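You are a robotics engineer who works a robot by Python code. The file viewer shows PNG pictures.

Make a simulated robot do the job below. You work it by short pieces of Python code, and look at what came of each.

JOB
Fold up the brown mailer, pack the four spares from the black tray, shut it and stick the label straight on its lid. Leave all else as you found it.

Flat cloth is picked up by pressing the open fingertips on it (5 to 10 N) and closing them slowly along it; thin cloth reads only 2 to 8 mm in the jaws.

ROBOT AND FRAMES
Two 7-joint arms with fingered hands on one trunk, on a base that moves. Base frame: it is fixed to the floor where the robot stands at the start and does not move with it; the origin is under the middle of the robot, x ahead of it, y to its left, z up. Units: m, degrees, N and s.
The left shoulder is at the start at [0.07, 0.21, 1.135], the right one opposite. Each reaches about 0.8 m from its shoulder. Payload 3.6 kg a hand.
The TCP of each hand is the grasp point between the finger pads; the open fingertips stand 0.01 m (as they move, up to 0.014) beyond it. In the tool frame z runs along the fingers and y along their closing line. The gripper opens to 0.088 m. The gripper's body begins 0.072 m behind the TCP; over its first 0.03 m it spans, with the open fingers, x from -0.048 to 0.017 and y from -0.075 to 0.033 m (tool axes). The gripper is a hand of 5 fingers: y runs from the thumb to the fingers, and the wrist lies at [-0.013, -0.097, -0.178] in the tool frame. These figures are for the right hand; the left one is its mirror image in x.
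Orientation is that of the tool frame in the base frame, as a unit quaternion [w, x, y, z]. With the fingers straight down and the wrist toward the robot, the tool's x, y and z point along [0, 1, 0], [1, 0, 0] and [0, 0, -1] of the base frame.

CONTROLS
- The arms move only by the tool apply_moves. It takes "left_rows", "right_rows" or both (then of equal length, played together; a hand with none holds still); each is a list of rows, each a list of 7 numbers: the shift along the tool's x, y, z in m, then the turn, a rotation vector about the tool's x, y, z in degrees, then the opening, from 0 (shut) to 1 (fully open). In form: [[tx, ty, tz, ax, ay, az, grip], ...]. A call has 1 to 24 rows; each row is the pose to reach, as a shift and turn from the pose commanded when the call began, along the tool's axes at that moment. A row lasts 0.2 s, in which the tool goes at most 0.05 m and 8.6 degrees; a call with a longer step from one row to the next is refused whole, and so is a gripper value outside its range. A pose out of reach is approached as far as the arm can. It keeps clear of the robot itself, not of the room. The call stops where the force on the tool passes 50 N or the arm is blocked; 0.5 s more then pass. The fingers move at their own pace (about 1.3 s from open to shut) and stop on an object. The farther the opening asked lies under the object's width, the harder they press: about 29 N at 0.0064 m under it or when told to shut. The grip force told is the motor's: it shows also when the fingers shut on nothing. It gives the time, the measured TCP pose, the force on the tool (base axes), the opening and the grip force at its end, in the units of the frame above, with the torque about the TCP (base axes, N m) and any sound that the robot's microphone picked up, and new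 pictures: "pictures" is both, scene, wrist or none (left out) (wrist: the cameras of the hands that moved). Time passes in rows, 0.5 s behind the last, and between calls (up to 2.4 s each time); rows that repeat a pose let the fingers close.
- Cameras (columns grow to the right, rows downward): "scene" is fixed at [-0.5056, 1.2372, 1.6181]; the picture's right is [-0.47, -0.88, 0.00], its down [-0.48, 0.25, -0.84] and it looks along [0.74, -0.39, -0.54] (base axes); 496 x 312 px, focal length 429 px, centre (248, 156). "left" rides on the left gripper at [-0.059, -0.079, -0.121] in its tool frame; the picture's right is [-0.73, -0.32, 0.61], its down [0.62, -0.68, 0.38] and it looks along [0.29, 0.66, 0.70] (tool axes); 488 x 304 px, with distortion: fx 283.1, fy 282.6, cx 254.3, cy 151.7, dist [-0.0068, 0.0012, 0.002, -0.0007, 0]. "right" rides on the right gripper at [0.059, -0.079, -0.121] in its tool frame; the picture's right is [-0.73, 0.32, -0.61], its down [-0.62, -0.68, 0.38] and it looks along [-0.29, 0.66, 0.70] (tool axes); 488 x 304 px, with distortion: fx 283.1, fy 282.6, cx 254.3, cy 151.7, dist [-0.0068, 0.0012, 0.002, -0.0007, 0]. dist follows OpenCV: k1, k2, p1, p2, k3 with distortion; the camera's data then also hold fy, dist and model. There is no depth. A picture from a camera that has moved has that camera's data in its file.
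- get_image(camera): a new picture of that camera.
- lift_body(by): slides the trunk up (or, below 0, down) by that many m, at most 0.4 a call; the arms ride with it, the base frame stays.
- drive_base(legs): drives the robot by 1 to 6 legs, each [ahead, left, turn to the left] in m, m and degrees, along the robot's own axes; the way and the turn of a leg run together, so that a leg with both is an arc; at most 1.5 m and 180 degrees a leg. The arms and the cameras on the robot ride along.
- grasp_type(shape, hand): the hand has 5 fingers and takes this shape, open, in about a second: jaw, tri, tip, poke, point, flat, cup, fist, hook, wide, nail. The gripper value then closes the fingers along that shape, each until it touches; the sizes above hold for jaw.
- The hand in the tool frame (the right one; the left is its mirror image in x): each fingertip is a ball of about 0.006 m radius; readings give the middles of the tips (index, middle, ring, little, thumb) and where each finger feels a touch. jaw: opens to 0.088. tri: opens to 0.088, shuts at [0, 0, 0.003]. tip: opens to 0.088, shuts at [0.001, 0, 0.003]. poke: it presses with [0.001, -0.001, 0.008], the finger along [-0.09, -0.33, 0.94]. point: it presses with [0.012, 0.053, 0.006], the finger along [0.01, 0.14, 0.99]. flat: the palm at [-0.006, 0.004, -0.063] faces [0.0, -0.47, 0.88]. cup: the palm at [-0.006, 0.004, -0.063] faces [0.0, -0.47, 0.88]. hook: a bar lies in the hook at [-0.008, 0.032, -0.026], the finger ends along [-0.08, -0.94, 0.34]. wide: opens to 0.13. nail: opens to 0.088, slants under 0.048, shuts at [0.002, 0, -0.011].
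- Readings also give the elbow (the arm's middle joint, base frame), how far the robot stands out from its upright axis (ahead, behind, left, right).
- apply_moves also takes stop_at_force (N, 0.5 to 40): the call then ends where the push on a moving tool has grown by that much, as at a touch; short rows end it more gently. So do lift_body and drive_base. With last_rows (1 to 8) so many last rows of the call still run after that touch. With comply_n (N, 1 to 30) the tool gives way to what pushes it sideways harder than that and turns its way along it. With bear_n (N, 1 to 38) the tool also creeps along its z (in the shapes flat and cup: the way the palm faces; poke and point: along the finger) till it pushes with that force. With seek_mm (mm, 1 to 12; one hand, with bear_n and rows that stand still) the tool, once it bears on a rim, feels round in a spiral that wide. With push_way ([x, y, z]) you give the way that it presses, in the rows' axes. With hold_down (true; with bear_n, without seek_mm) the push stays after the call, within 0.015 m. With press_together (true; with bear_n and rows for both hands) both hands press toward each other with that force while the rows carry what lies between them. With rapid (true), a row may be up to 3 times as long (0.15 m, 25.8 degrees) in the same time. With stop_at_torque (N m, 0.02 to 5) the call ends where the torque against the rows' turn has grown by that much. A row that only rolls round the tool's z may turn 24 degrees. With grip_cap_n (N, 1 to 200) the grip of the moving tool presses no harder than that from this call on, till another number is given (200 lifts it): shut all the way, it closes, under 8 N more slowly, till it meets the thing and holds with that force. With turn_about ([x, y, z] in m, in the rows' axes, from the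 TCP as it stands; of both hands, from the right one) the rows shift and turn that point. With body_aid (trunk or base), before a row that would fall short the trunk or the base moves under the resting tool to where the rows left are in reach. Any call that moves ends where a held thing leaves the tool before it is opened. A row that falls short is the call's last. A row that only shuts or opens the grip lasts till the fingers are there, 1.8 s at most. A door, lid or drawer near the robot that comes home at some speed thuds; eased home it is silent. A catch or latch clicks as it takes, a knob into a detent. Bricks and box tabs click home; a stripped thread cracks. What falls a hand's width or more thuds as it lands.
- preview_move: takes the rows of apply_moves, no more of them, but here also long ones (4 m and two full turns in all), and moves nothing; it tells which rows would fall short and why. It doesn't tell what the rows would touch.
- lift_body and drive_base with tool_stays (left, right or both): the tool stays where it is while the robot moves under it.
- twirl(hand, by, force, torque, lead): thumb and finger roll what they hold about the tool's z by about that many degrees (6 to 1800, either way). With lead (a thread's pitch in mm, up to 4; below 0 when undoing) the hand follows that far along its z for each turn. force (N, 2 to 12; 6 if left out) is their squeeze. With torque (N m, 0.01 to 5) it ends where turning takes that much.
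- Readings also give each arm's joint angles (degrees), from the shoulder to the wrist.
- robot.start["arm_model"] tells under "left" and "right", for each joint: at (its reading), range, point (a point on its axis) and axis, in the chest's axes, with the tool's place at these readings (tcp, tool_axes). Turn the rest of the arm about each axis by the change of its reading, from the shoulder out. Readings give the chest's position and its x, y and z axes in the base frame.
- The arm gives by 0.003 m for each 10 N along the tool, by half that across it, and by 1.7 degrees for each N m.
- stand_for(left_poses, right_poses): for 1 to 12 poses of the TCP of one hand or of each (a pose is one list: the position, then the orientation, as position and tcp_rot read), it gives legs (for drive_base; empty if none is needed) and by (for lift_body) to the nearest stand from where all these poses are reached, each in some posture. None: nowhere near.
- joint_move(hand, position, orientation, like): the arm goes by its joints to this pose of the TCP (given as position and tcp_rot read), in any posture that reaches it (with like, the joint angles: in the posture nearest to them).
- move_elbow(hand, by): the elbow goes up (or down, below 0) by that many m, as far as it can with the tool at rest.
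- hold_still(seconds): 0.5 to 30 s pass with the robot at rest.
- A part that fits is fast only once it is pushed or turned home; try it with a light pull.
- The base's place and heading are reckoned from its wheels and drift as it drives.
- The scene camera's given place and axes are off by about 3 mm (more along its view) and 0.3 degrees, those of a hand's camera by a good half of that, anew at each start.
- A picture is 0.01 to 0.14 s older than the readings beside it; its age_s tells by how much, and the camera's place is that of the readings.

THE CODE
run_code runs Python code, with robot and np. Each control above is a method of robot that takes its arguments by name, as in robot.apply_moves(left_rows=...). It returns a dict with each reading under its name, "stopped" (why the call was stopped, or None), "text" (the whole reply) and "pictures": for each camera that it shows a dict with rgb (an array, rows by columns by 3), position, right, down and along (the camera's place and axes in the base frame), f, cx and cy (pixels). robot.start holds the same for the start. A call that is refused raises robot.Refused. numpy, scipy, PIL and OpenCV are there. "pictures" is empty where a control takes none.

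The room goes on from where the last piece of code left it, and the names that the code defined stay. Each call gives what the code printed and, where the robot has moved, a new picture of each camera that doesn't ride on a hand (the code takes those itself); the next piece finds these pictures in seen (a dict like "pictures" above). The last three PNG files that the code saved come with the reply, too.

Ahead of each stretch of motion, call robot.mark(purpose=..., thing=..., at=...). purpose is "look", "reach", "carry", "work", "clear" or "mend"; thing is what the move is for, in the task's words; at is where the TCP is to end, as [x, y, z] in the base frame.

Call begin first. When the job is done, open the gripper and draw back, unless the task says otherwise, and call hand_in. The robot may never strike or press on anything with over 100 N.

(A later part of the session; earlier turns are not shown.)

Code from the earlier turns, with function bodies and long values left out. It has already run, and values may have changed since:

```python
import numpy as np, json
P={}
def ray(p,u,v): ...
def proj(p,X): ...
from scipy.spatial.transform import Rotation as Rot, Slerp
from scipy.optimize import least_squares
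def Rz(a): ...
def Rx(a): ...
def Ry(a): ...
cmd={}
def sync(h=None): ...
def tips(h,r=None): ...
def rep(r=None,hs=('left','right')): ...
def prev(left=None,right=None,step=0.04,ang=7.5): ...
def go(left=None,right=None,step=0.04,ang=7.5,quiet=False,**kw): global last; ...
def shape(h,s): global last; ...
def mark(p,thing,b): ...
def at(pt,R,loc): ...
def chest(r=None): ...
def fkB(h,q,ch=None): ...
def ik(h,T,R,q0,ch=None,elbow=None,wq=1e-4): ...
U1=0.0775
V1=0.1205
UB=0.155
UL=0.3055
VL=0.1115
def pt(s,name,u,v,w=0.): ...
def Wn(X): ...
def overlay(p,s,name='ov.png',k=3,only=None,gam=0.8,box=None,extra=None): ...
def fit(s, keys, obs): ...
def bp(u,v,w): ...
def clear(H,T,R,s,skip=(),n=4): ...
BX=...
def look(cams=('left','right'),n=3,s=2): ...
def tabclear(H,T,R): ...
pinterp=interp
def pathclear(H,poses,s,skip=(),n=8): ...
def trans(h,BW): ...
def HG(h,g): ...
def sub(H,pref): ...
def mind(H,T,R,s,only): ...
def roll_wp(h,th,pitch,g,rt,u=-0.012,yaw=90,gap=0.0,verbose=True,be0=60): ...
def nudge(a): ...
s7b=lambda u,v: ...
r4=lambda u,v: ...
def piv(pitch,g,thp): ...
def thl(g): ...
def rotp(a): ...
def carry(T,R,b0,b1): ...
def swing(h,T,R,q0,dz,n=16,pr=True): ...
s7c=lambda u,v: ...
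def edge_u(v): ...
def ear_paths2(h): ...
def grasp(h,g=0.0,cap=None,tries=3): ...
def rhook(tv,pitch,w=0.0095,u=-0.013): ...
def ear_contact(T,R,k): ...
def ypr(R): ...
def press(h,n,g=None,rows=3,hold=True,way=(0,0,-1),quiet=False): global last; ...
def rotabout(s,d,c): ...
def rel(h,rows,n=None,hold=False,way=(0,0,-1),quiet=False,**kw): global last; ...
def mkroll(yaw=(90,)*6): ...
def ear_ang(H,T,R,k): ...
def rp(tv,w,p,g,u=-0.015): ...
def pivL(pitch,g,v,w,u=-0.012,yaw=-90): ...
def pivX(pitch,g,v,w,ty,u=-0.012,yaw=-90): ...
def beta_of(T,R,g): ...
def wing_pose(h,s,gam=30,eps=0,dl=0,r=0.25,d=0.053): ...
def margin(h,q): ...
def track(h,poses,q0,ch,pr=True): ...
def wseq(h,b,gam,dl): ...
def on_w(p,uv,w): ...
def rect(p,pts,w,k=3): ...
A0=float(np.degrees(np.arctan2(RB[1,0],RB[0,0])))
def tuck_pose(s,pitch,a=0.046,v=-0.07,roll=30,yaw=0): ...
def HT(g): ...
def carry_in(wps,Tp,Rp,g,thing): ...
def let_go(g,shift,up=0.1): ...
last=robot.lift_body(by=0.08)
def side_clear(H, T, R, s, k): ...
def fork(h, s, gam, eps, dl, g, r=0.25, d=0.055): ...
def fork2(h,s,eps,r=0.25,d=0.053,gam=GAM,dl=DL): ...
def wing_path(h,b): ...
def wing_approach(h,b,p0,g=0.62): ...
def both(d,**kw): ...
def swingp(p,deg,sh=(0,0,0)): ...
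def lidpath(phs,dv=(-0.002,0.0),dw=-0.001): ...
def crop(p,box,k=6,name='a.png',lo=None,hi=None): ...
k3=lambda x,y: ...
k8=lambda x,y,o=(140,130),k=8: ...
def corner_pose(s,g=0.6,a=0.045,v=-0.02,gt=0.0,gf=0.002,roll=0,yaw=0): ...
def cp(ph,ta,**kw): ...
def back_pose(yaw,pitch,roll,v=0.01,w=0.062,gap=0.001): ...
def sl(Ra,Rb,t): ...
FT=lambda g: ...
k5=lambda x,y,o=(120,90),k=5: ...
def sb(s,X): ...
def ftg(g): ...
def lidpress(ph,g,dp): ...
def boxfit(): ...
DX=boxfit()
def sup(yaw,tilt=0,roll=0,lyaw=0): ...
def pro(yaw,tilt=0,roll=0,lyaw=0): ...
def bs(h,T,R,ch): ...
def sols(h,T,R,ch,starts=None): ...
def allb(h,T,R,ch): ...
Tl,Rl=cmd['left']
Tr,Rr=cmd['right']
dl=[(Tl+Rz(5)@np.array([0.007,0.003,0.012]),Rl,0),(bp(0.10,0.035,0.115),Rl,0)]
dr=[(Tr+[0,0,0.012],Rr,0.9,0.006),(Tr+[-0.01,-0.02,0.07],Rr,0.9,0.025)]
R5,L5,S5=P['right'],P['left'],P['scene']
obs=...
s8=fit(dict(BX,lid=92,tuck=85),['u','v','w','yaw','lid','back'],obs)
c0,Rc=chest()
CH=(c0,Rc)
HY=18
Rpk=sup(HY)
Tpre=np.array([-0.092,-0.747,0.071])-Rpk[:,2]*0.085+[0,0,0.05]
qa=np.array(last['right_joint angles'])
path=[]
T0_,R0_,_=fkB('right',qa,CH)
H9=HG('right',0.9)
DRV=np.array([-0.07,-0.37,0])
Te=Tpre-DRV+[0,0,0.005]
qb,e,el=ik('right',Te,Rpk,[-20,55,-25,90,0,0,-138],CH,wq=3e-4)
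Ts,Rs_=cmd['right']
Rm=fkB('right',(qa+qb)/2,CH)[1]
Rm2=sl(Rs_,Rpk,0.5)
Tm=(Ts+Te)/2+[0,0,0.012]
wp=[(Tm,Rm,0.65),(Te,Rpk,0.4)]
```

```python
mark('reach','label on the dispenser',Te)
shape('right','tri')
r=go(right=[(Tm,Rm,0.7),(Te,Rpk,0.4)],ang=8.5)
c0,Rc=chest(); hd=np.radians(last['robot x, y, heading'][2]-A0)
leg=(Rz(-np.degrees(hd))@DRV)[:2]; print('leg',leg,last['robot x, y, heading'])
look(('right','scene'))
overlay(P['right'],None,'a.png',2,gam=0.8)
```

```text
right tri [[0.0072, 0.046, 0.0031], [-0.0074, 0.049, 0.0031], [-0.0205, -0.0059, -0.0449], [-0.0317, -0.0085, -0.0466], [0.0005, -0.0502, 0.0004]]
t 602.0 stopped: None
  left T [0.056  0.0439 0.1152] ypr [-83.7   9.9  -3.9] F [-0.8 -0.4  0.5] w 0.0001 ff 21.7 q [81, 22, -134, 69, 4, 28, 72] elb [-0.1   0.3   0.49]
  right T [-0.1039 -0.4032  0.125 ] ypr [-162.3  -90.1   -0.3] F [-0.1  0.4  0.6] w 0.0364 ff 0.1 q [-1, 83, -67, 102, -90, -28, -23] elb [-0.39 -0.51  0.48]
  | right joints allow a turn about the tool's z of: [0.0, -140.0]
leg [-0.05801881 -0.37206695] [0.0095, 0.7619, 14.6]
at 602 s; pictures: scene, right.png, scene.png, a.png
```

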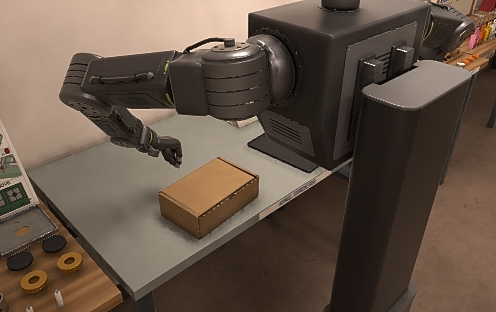

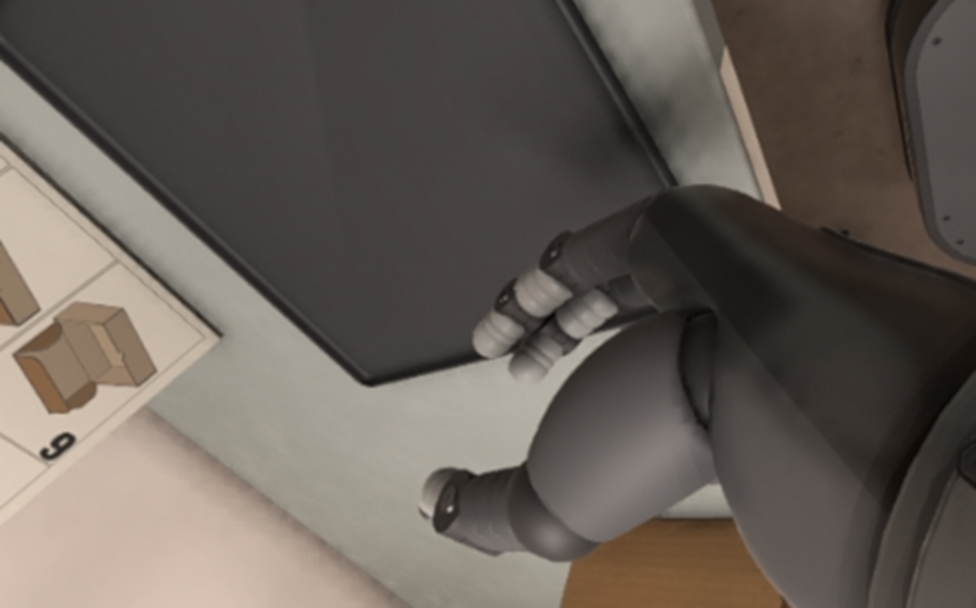

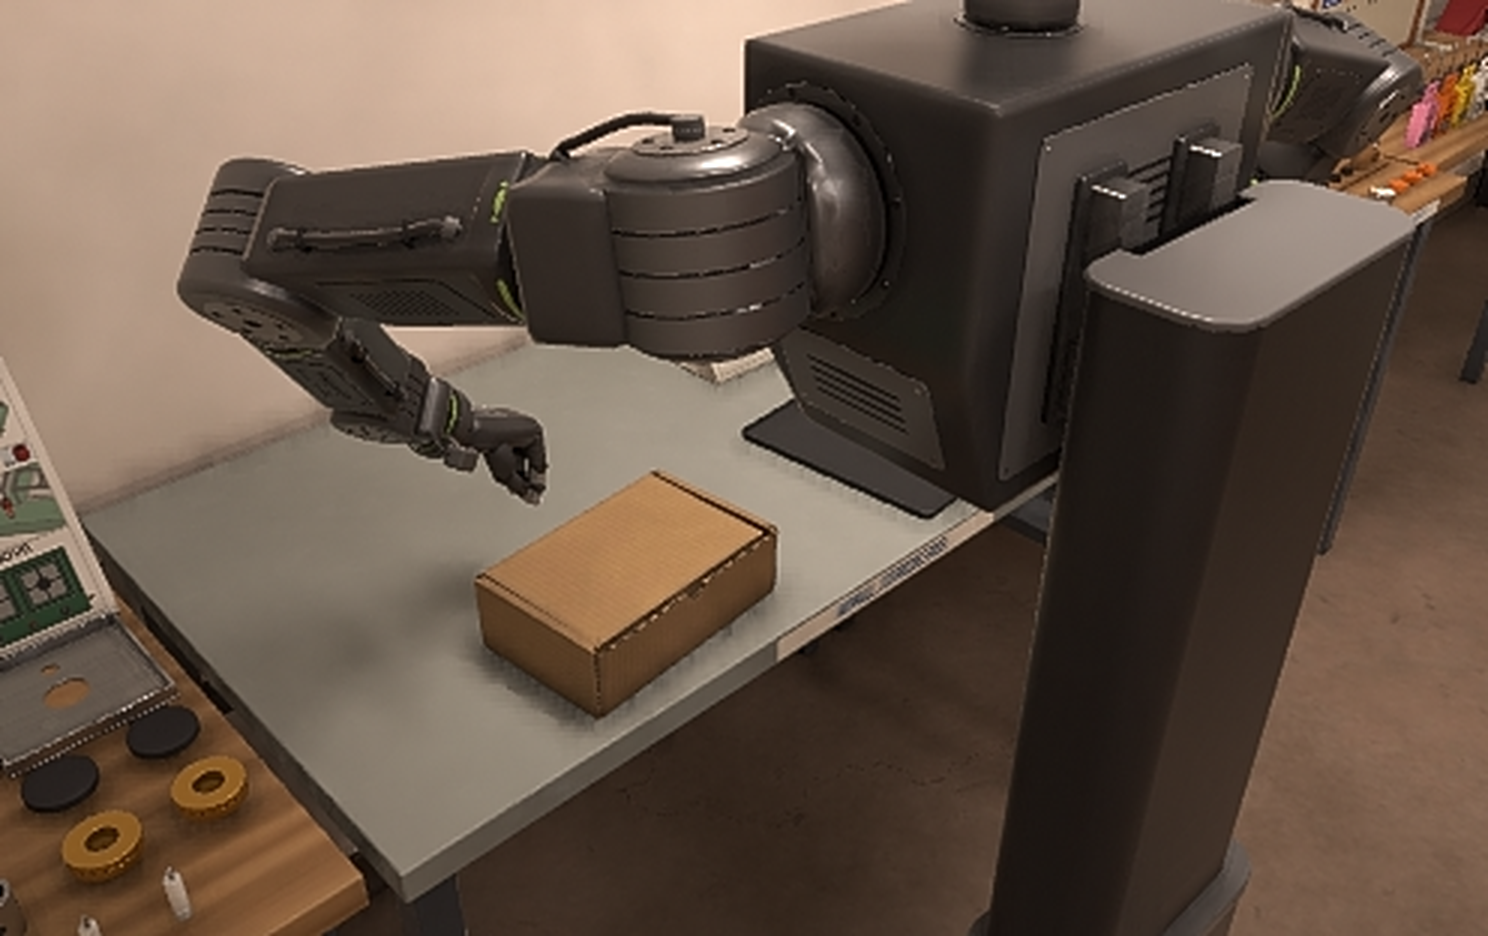

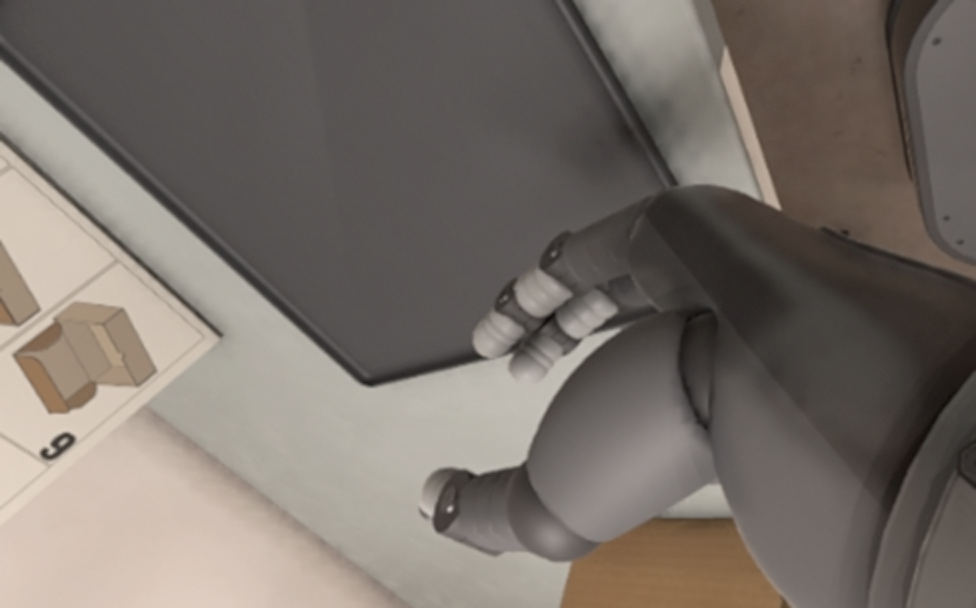

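```python
SB0=P['scene']; XY0=list(last['robot x, y, heading'])
mark('reach','label on the dispenser',Te+DRV)
last=robot.drive_base(legs=[[float(leg[0]),float(leg[1]),0]]); sync(); c0,Rc=chest(); CH=(c0,Rc); rep(); print(c0,last['robot x, y, heading'])
look(('right','left','scene'))
def dispmodel(D):
    c=lambda a,b,w:np.array([D[0],D[1],0])+Rz(D[2])@np.array([a*D[3],b*D[4],w*D[5]])
    return [np.array([c(1,1,w),c(1,-1,w),c(-1,-1,w),c(-1,1,w)]) for w in (0,1)]
LB0=np.array([[0.020,-0.708,0.0705],[0.0205,-0.786,0.0705],[-0.097,-0.7875,0.0705],[-0.0975,-0.709,0.0705]])
overlay(P['right'],None,'a.png',3,gam=0.9,extra=dispmodel(DX)+[LB0]); overlay(P['left'],None,'b.png',2,gam=0.9,extra=dispmodel(DX)+[LB0]); overlay(P['scene'],None,'c.png',3,extra=dispmodel(DX)+[LB0])
```

```text
t 604.8 stopped: None
  left T [-0.0111 -0.334   0.1145] ypr [-83.7  10.   -3.9] F [-0.5  0.9 -0.2] w 0.0001 ff 21.6 q [80, 22, -134, 69, 4, 28, 72] elb [-0.16 -0.08  0.49]
  right T [-0.1703 -0.7818  0.1265] ypr [-162.4  -89.9   -0. ] F [-0.5  0.4  0.5] w 0.0364 ff 0.1 q [-1, 83, -67, 102, -89, -28, -24] elb [-0.46 -0.89  0.49]
[-0.52147804 -0.37465943  0.5516    ] [0.0523, 0.3735, 15.1]
at 605 s; pictures: scene, a.png, b.png, c.png
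```

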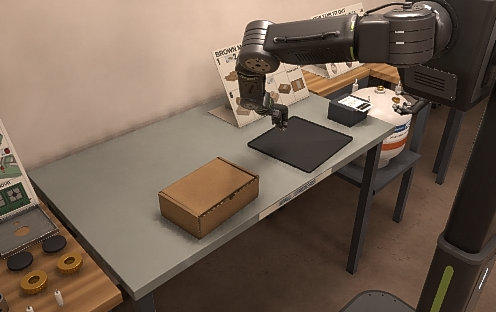

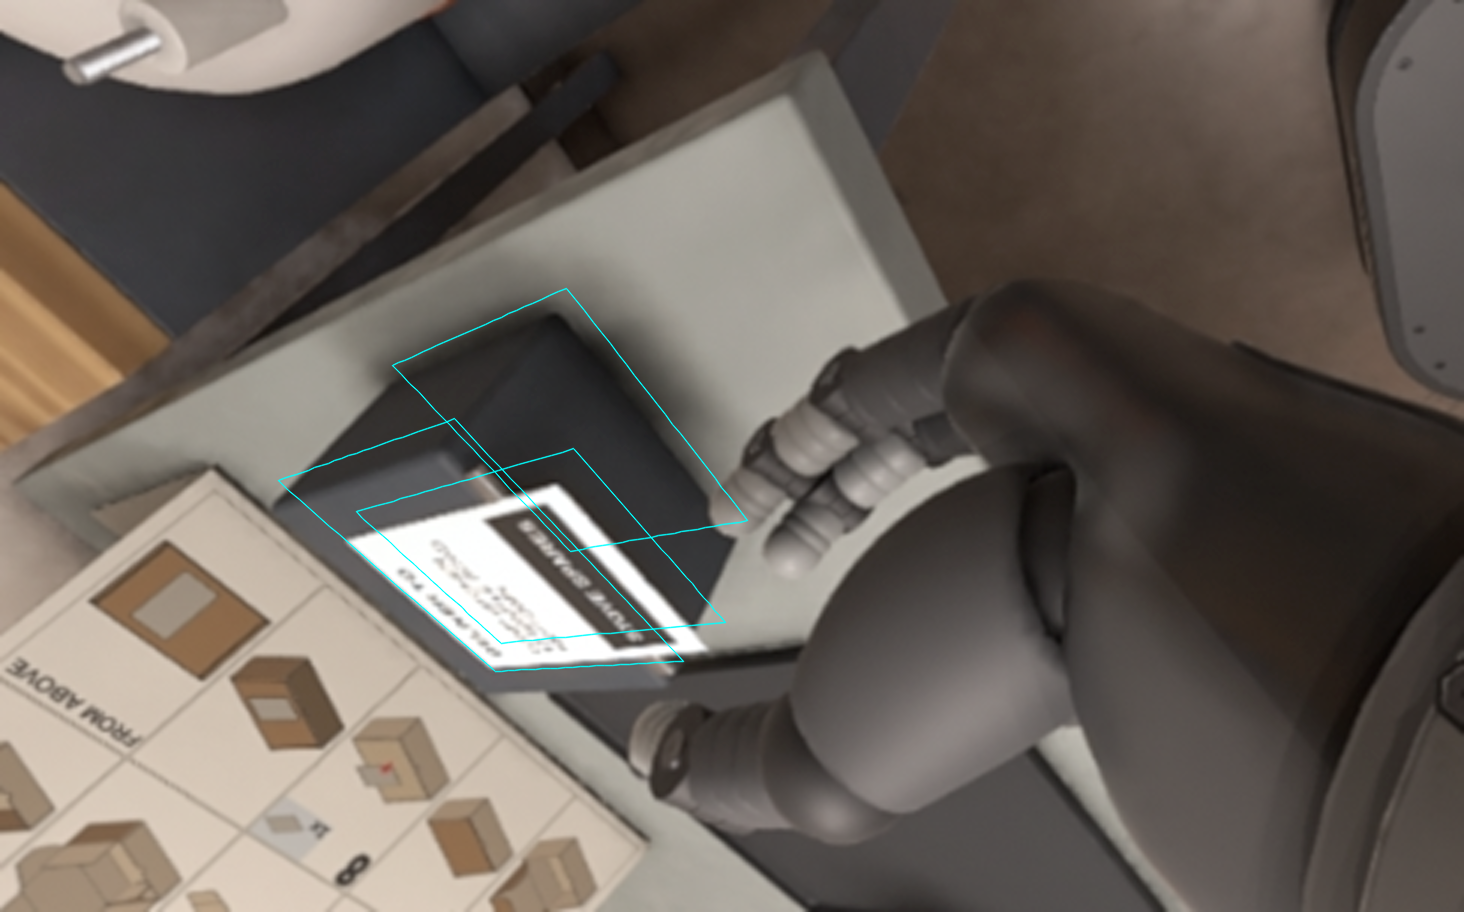

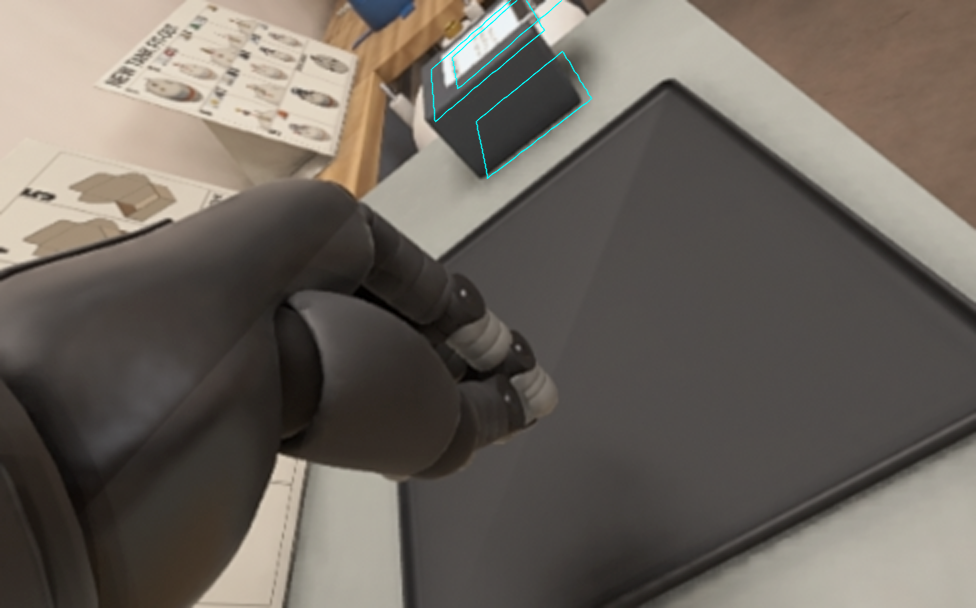

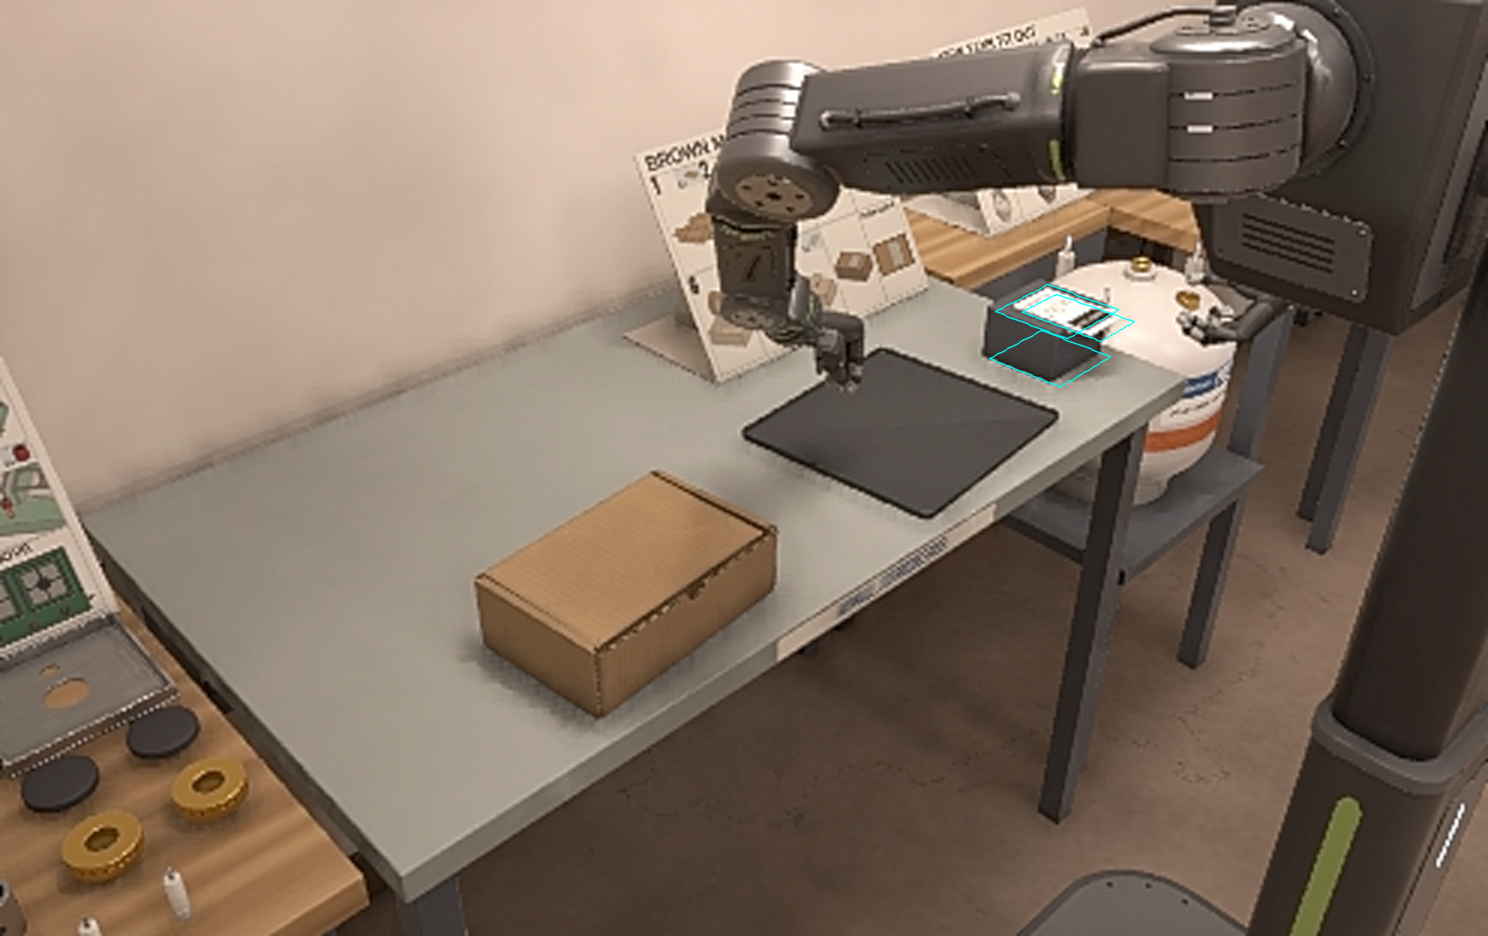

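```python
R6,L6,S6=P['right'],P['left'],P['scene']
crop(R6,(80,90,260,240),7,'a.png',0,255); crop(L6,(200,0,310,100),10,'b.png',0,255)
```

```text
at 605 s; pictures: a.png, b.png
```

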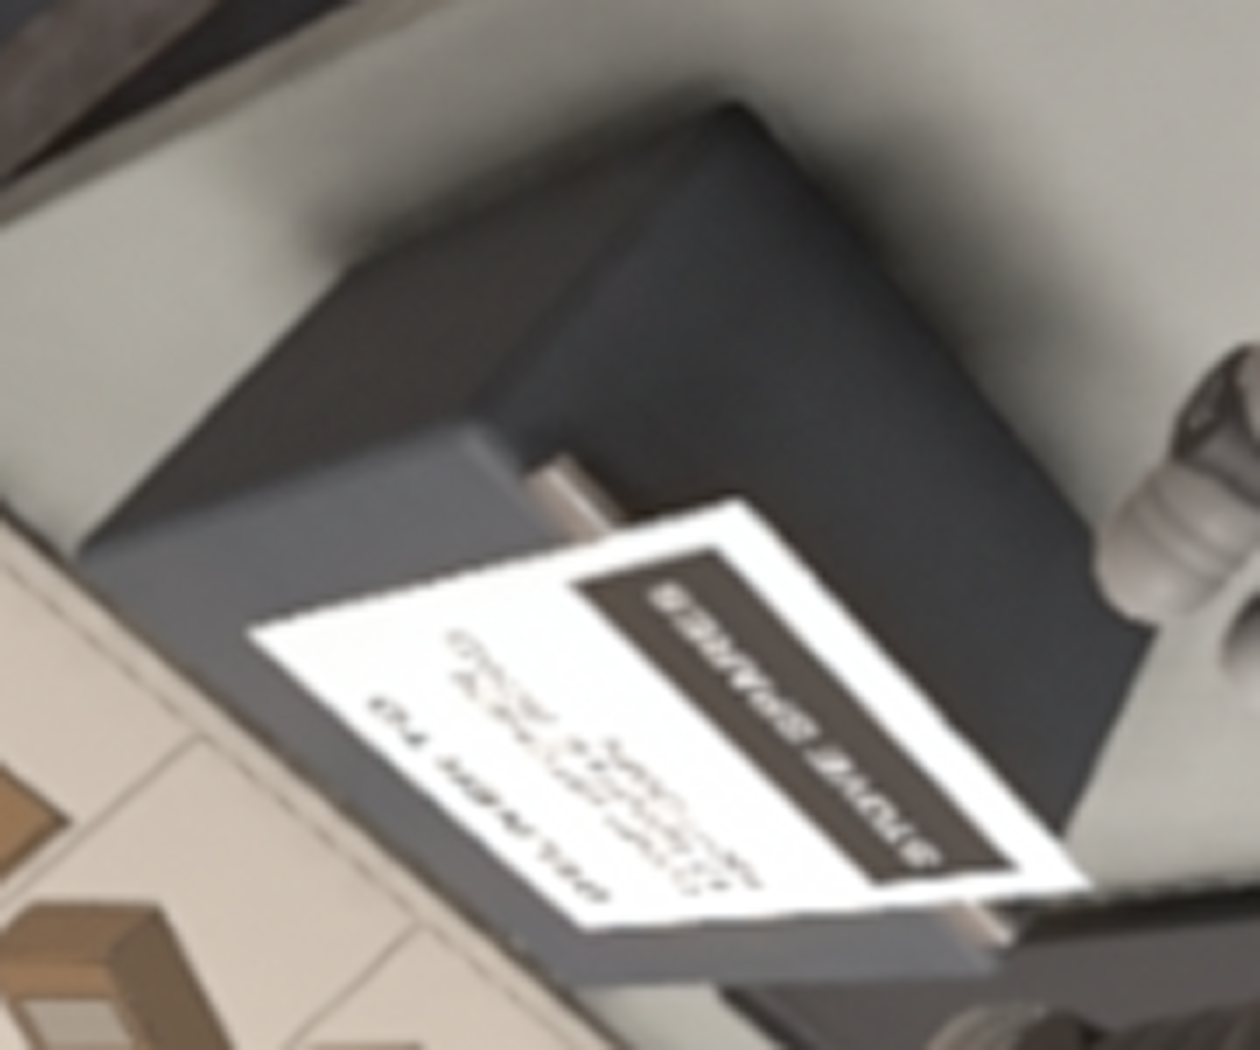

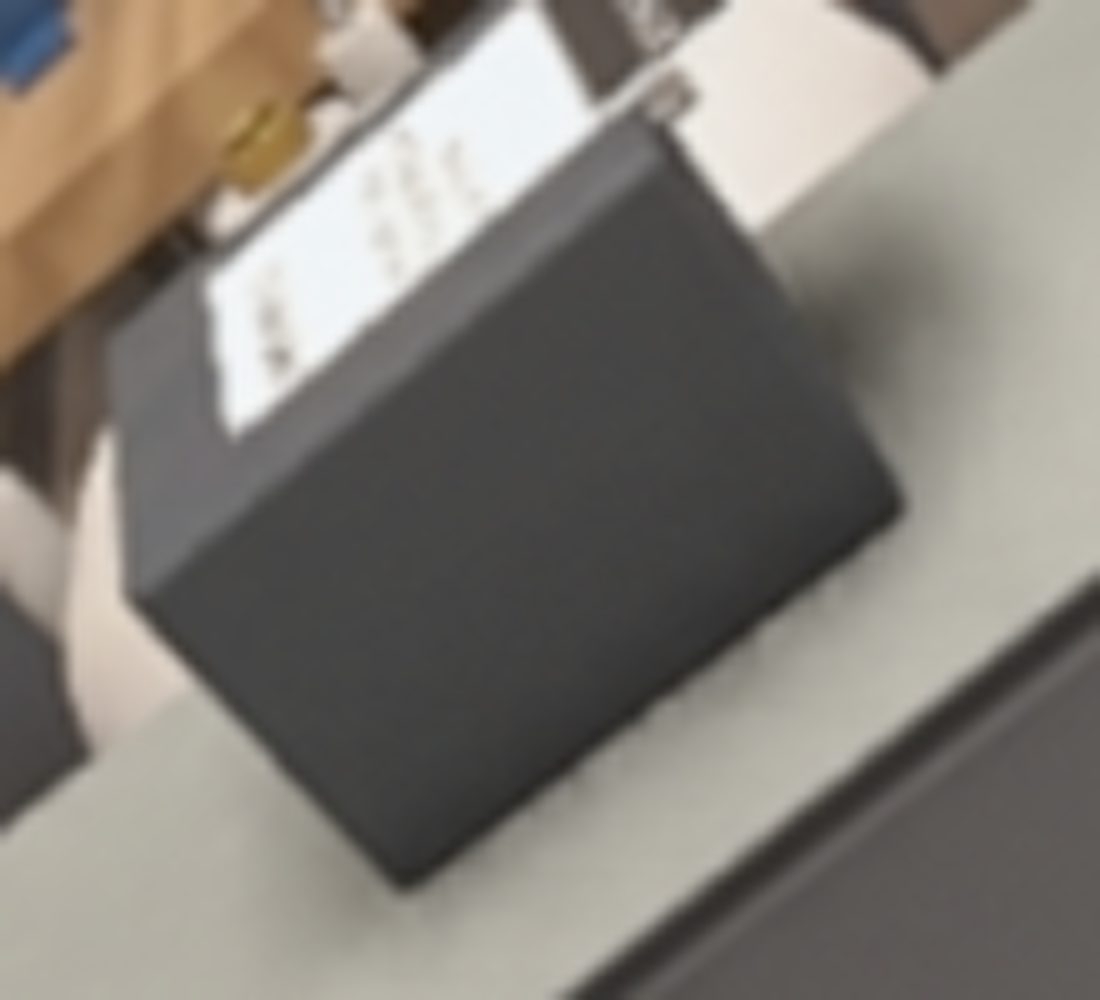

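```python
kk=lambda x,y,o,k:(o[0]+(x+0.5)/k-0.5,o[1]+(y+0.5)/k-0.5)
def labpts(x,loc):
    # x: u,v,w,yaw,pitch(nose down +),roll,halfL,halfW
    R=Rz(x[3])@Ry(x[4])@Rx(x[5]); return np.array(x[:3])+np.array([[a*x[6],b*x[7],0] for a,b in loc])@R.T
LC=[(1,1),(1,-1),(-1,-1),(-1,1)]
def labfit(x0,free,ob,pr=True):
    x0=np.array(x0,float); sc_=np.array([.001,.001,.001,1,1,1,.001,.001])
    def f(y):
        x=x0.copy(); x[free]=y*sc_[free]; e=[]
        for o in ob:
            p,uv=o[:2]; X=labpts(x,o[2:])
            if len(X)==1: e+=list(proj(p,Wn(X))[0]-uv)
            else:
                oo,d=ray(p,*uv); A,B=Wn(X); nn=np.cross(A-oo,B-oo); e.append(d@nn/np.linalg.norm(nn)*p['f'])
        return np.array(e)
    r=least_squares(f,x0[free]/sc_[free]); x=x0.copy(); x[free]=r.x*sc_[free]
    if pr: print(x.round(4).tolist(),'res',r.fun.round(1))
    return x
o7=(80,90); obR=[(R6,kk(737,499,o7,7),(-1,-1)),(R6,kk(1093,886,o7,7),(-1,1)),(R6,kk(246,631,o7,7),(1,-1)),(R6,kk(583,929,o7,7),(1,1))]
obL=[(L6,kk(232,440,(200,0),10),(1,1)),(L6,kk(205,283,(200,0),10),(1,-1)),(L6,kk(670,50,(200,0),10),(1,1),(-1,1))]
x0=[-0.03,-0.74,0.0705,0,0,0,0.06,0.04]
xa=labfit(x0,[0,1,2,3],obR); xb=labfit(x0,[0,1,2,3,4,5],obR); xc=labfit(x0,[0,1,2,3,6,7],obR+obL); xd=labfit(x0,[0,1,3,6,7],obR)
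for q in [(735,100),(1158,632),(350,268)]: print('disp foot',on_w(R6,kk(*q,o7,7),0).round(4))
for q in [(905,510),(405,892)]: print('disp foot L',on_w(L6,kk(*q,(200,0),10),0).round(4))
for q in [(563,458),(1012,942)]: print('bar',on_w(R6,kk(*q,o7,7),0.067).round(4))
# dark band in label coords
for q in [(715,546),(1020,868),(567,583),(875,885)]: print('band',((on_w(R6,kk(*q,o7,7),xa[2])-xa[:3])@Rz(xa[3])/[xa[6],xa[7],1]).round(3))
print(last['right_fingertips'])
```

```text
[-0.0249, -0.7387, 0.0741, 0.9766, 0.0, 0.0, 0.06, 0.04] res [-0.4  0.3  0.2  0.3 -0.1 -0.2  0.4 -0.5]
[-0.0236, -0.7379, 0.0734, 0.9254, -0.5096, 0.3537, 0.06, 0.04] res [ 0.  -0.1 -0.1  0.1 -0.1  0.1  0.1 -0.1]
[-0.0327, -0.7431, 0.0786, 1.2731, 0.0, 0.0, 0.0588, 0.0384] res [-0.2  0.3  0.3 -0.  -0.4  0.3 -0.  -0.4  0.1 -0.3  0.2  0.1 -0.6]
[-0.0181, -0.7351, 0.0705, 1.1789, 0.0, 0.0, 0.0621, 0.0408] res [-0.2  0.2  0.3  0.  -0.2  0.1  0.2 -0.5]
disp foot [-0.0497 -0.8006  0.    ]
disp foot [-0.0496 -0.6775  0.    ]
disp foot [ 0.0597 -0.7993  0.    ]
disp foot L [-0.054 -0.695  0.   ]
disp foot L [ 0.0543 -0.695   0.    ]
bar [-0.0523 -0.788   0.067 ]
bar [-0.0495 -0.6781  0.067 ]
band [-0.838 -0.851  0.   ]
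band [-0.834  0.855  0.   ]
band [-0.308 -0.847  0.   ]
band [-0.312  0.884  0.   ]
[[0.0065, 0.0243, 0.003], [-0.0079, 0.0243, 0.0026], [-0.0209, -0.0064, -0.0461], [-0.0306, -0.0067, -0.0523], [-0.0001, -0.0263, 0.0024]]
at 605 s; pictures: none, as the robot has not moved
```

```python
LX=xa.copy(); LX[2]=0.0745
def pinch_pose(x,depth=0.011,back=0.0):
    R=sup(HY,0,0,x[3]); p=np.array(x[:3])+Rz(x[3])@np.array([-x[6]+depth,0,0]); return at(p,R,[0,0,0.003])-R[:,2]*back,R
T1,R1_=pinch_pose(LX,back=0.033)
mark('reach','label: its free end',T1)
go(right=[(T1,R1_,0.36)],step=0.022)
look(('right','scene')); R7=P['right']
overlay(R7,None,'a.png',3,gam=0.9,extra=[labpts(LX,LC)]); crop(R7,(60,120,280,304),6,'b.png',0,255); crop(P['scene'],(320,75,430,135),11,'c.png',0,255)
```

```text
t 606.2 stopped: None
  left T [-0.0106 -0.3367  0.1152] ypr [-83.7   9.9  -3.9] F [-0.4 -0.8 -1.1] w 0.0001 ff 22.2 q [81, 22, -134, 69, 4, 28, 72] elb [-0.16 -0.08  0.49]
  right T [-0.1073 -0.752   0.0732] ypr [-161.1  -90.3   -0.2] F [ 0.1 -0.1 -0.1] w 0.0322 ff 0.0 q [7, 67, -65, 88, -94, -17, -24] elb [-0.43 -0.86  0.41]
  | right joints allow a turn about the tool's z of: [0.0, 0.0]
at 606 s; pictures: scene, a.png, b.png, c.png
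```

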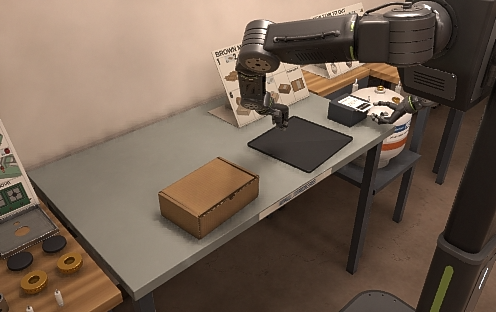

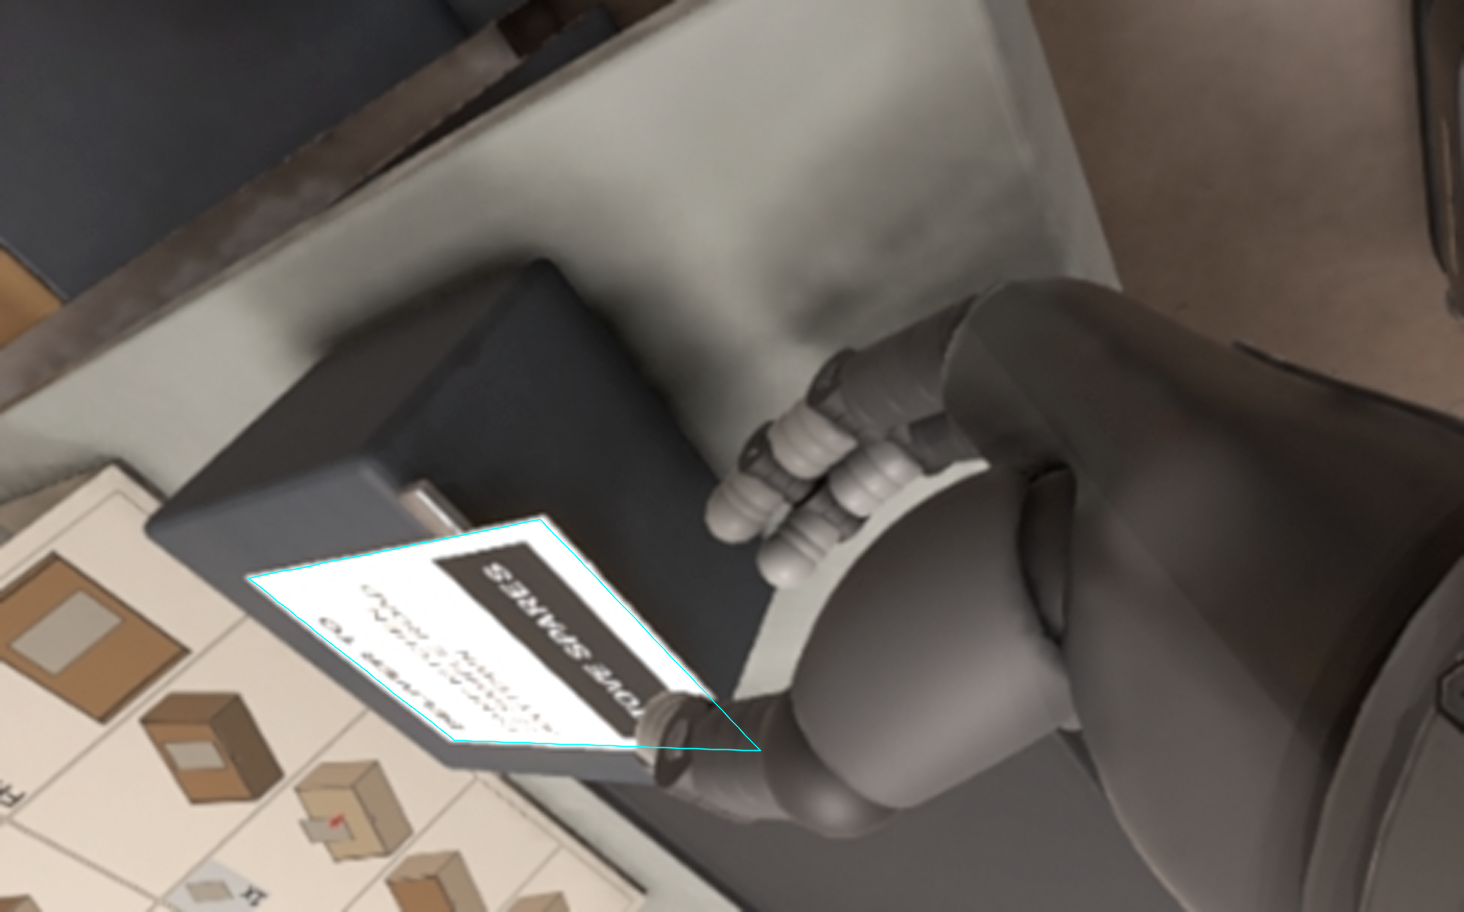

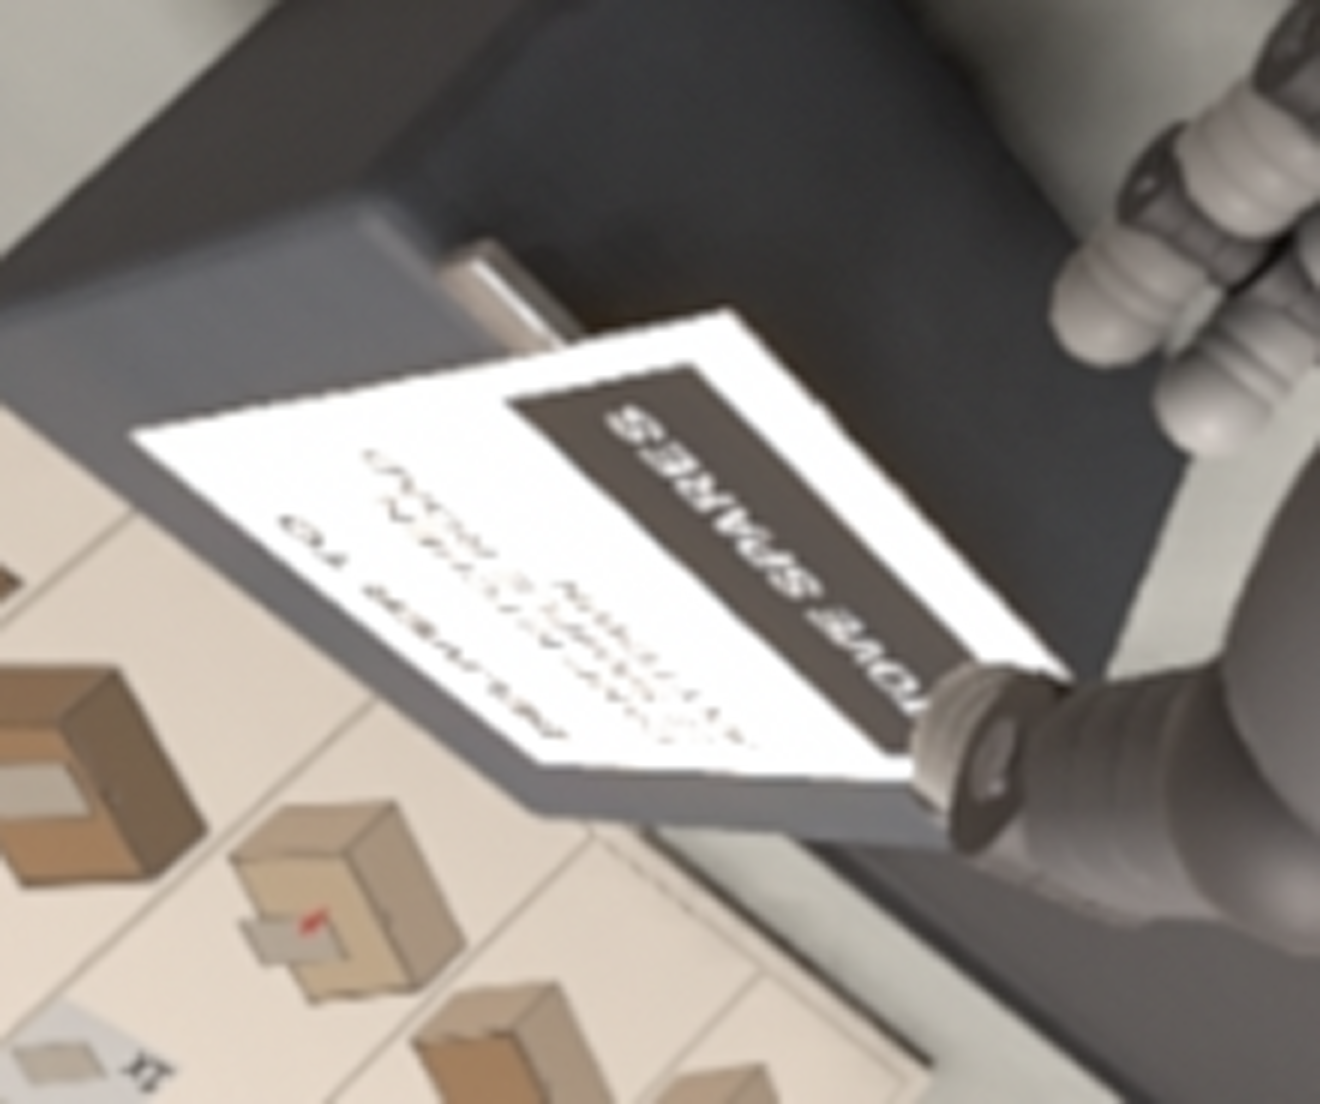

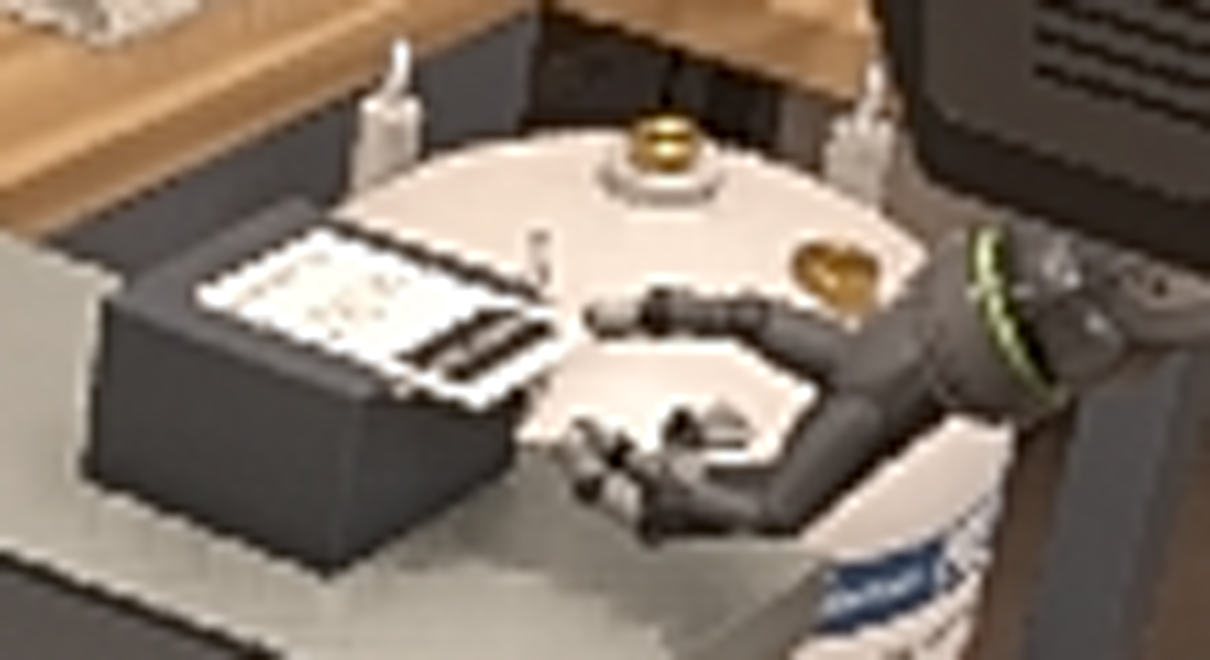

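```python
o6=(60,120); obR7=[(R7,kk(730,308,o6,6),(-1,-1)),(R7,kk(128,432,o6,6),(1,-1)),(R7,kk(540,763,o6,6),(1,1)),(R7,kk(1060,666,o6,6),(-1,-1),(-1,1)),(R7,kk(900,779,o6,6),(1,1),(-1,1))]
xe=labfit(LX,[0,1,2,3,6,7],obR+obR7); xf=labfit(LX,[0,1,2,3],obR7); xg=labfit(LX,[0,1,2,3,4,5,6,7],obR+obR7)
tp=tips('right'); print(tp.round(4))
uv=proj(R7,Wn(tp)); print(((uv-o6+0.5)*6-0.5).round())
for q in [(485,240)]: print('bar lower front',on_w(R7,kk(*q,o6,6),0.069).round(4),'bar upper',on_w(R7,kk(472,257,o6,6),0.073).round(4))
```

```text
[-0.0318, -0.7428, 0.0777, 0.9453, 0.0, 0.0, 0.0592, 0.0389] res [ 0.1 -0.3  0.7 -0.  -0.7 -0.5 -0.1 -0.7 -0.4  1.  -0.1  0.5  0.6 -0.1
  0.1  0.6]
[-0.0292, -0.7412, 0.0764, 0.6273, 0.0, 0.0, 0.06, 0.04] res [-0.2  0.6 -0.6 -0.3  0.8 -0.1  0.2  0.4]
[-0.0307, -0.7422, 0.0772, 0.8526, -0.3189, 0.5758, 0.0589, 0.039] res [ 0.3 -0.6  0.2  0.1 -0.5 -0.5 -0.4 -0.3 -0.2  0.4  0.4  0.3  0.3  0.4
 -0.2  0.4]
[[-0.1026 -0.7574  0.0513]
 [-0.1067 -0.7428  0.0518]
 [-0.1577 -0.7472  0.0795]
 [-0.1666 -0.74    0.0799]
 [-0.1054 -0.7511  0.0964]]
[[1090.  276.]
 [1191.  370.]
 [1598.  540.]
 [1746.  598.]
 [ 967.  702.]]
bar lower front [-0.0543 -0.7908  0.069 ] bar upper [-0.0574 -0.7918  0.073 ]
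at 606 s; pictures: none, as the robot has not moved
```

```python
LX=np.array([-0.030,-0.7435,0.076,0.8,0,0,0.059,0.039])
T2,R2_=pinch_pose(LX,depth=0.012)
mark('reach','label: pinch its free end',T2)
r=go(right=[(T2,R2_,0.27)],step=0.012,stop_at_force=4,grip_cap_n=8)
if not r['stopped']:
    grasp('right',0,8); rep(hs=('right',))
look(('right','scene')); R8=P['right']
overlay(R8,None,'a.png',3,gam=0.9,extra=[labpts(LX,LC)]); crop(P['scene'],(320,75,430,135),11,'c.png',0,255); print(last['right_fingertips'])
```

```text
t 608.0 stopped: None
  left T [-0.0105 -0.3367  0.1151] ypr [-83.7   9.9  -3.9] F [0.7 0.1 0.6] w 0.0001 ff 22.4 q [81, 22, -134, 69, 4, 28, 72] elb [-0.16 -0.08  0.49]
  right T [-0.0802 -0.746   0.075 ] ypr [-161.2  -90.1   -0.3] F [-0.3 -0.7 -0.1] w 0.0224 ff 0.0 q [10, 64, -64, 86, -93, -13, -26] elb [-0.43 -0.85  0.4 ]
  | right joints allow a turn about the tool's z of: [0.0, 0.0]
right width 0.0 force 7.9 t 609.5 touch [[0.007, -0.0011, 0.0035], [-0.0088, -0.0019, 0.0019], None, None, [0.0003, -0.0007, 0.0022]]
t 609.5 stopped: None
  right T [-0.0796 -0.7465  0.0742] ypr [-161.3  -90.2   -0.2] F [0.6 0.5 1.1] w 0.0 ff 7.9 q [10, 64, -64, 86, -93, -13, -26] elb [-0.43 -0.86  0.4 ]
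  | left_mean force: [0.01, 0.1, -0.18]
  | right_mean force: [-0.11, 0.06, 0.08]
  | right_touch: [[0.007, -0.0011, 0.0035], [-0.0088, -0.0019, 0.0019], -, -, [0.0003, -0.0007, 0.0022]]
  | right joints allow a turn about the tool's z of: [0.0, 0.0]
[[0.0068, 0.0035, 0.0028], [-0.0085, 0.0039, 0.002], [-0.0214, -0.0064, -0.049], [-0.0302, -0.0069, -0.0543], [-0.0001, -0.0056, 0.0017]]
at 610 s; pictures: scene, scene.png, a.png, c.png
```

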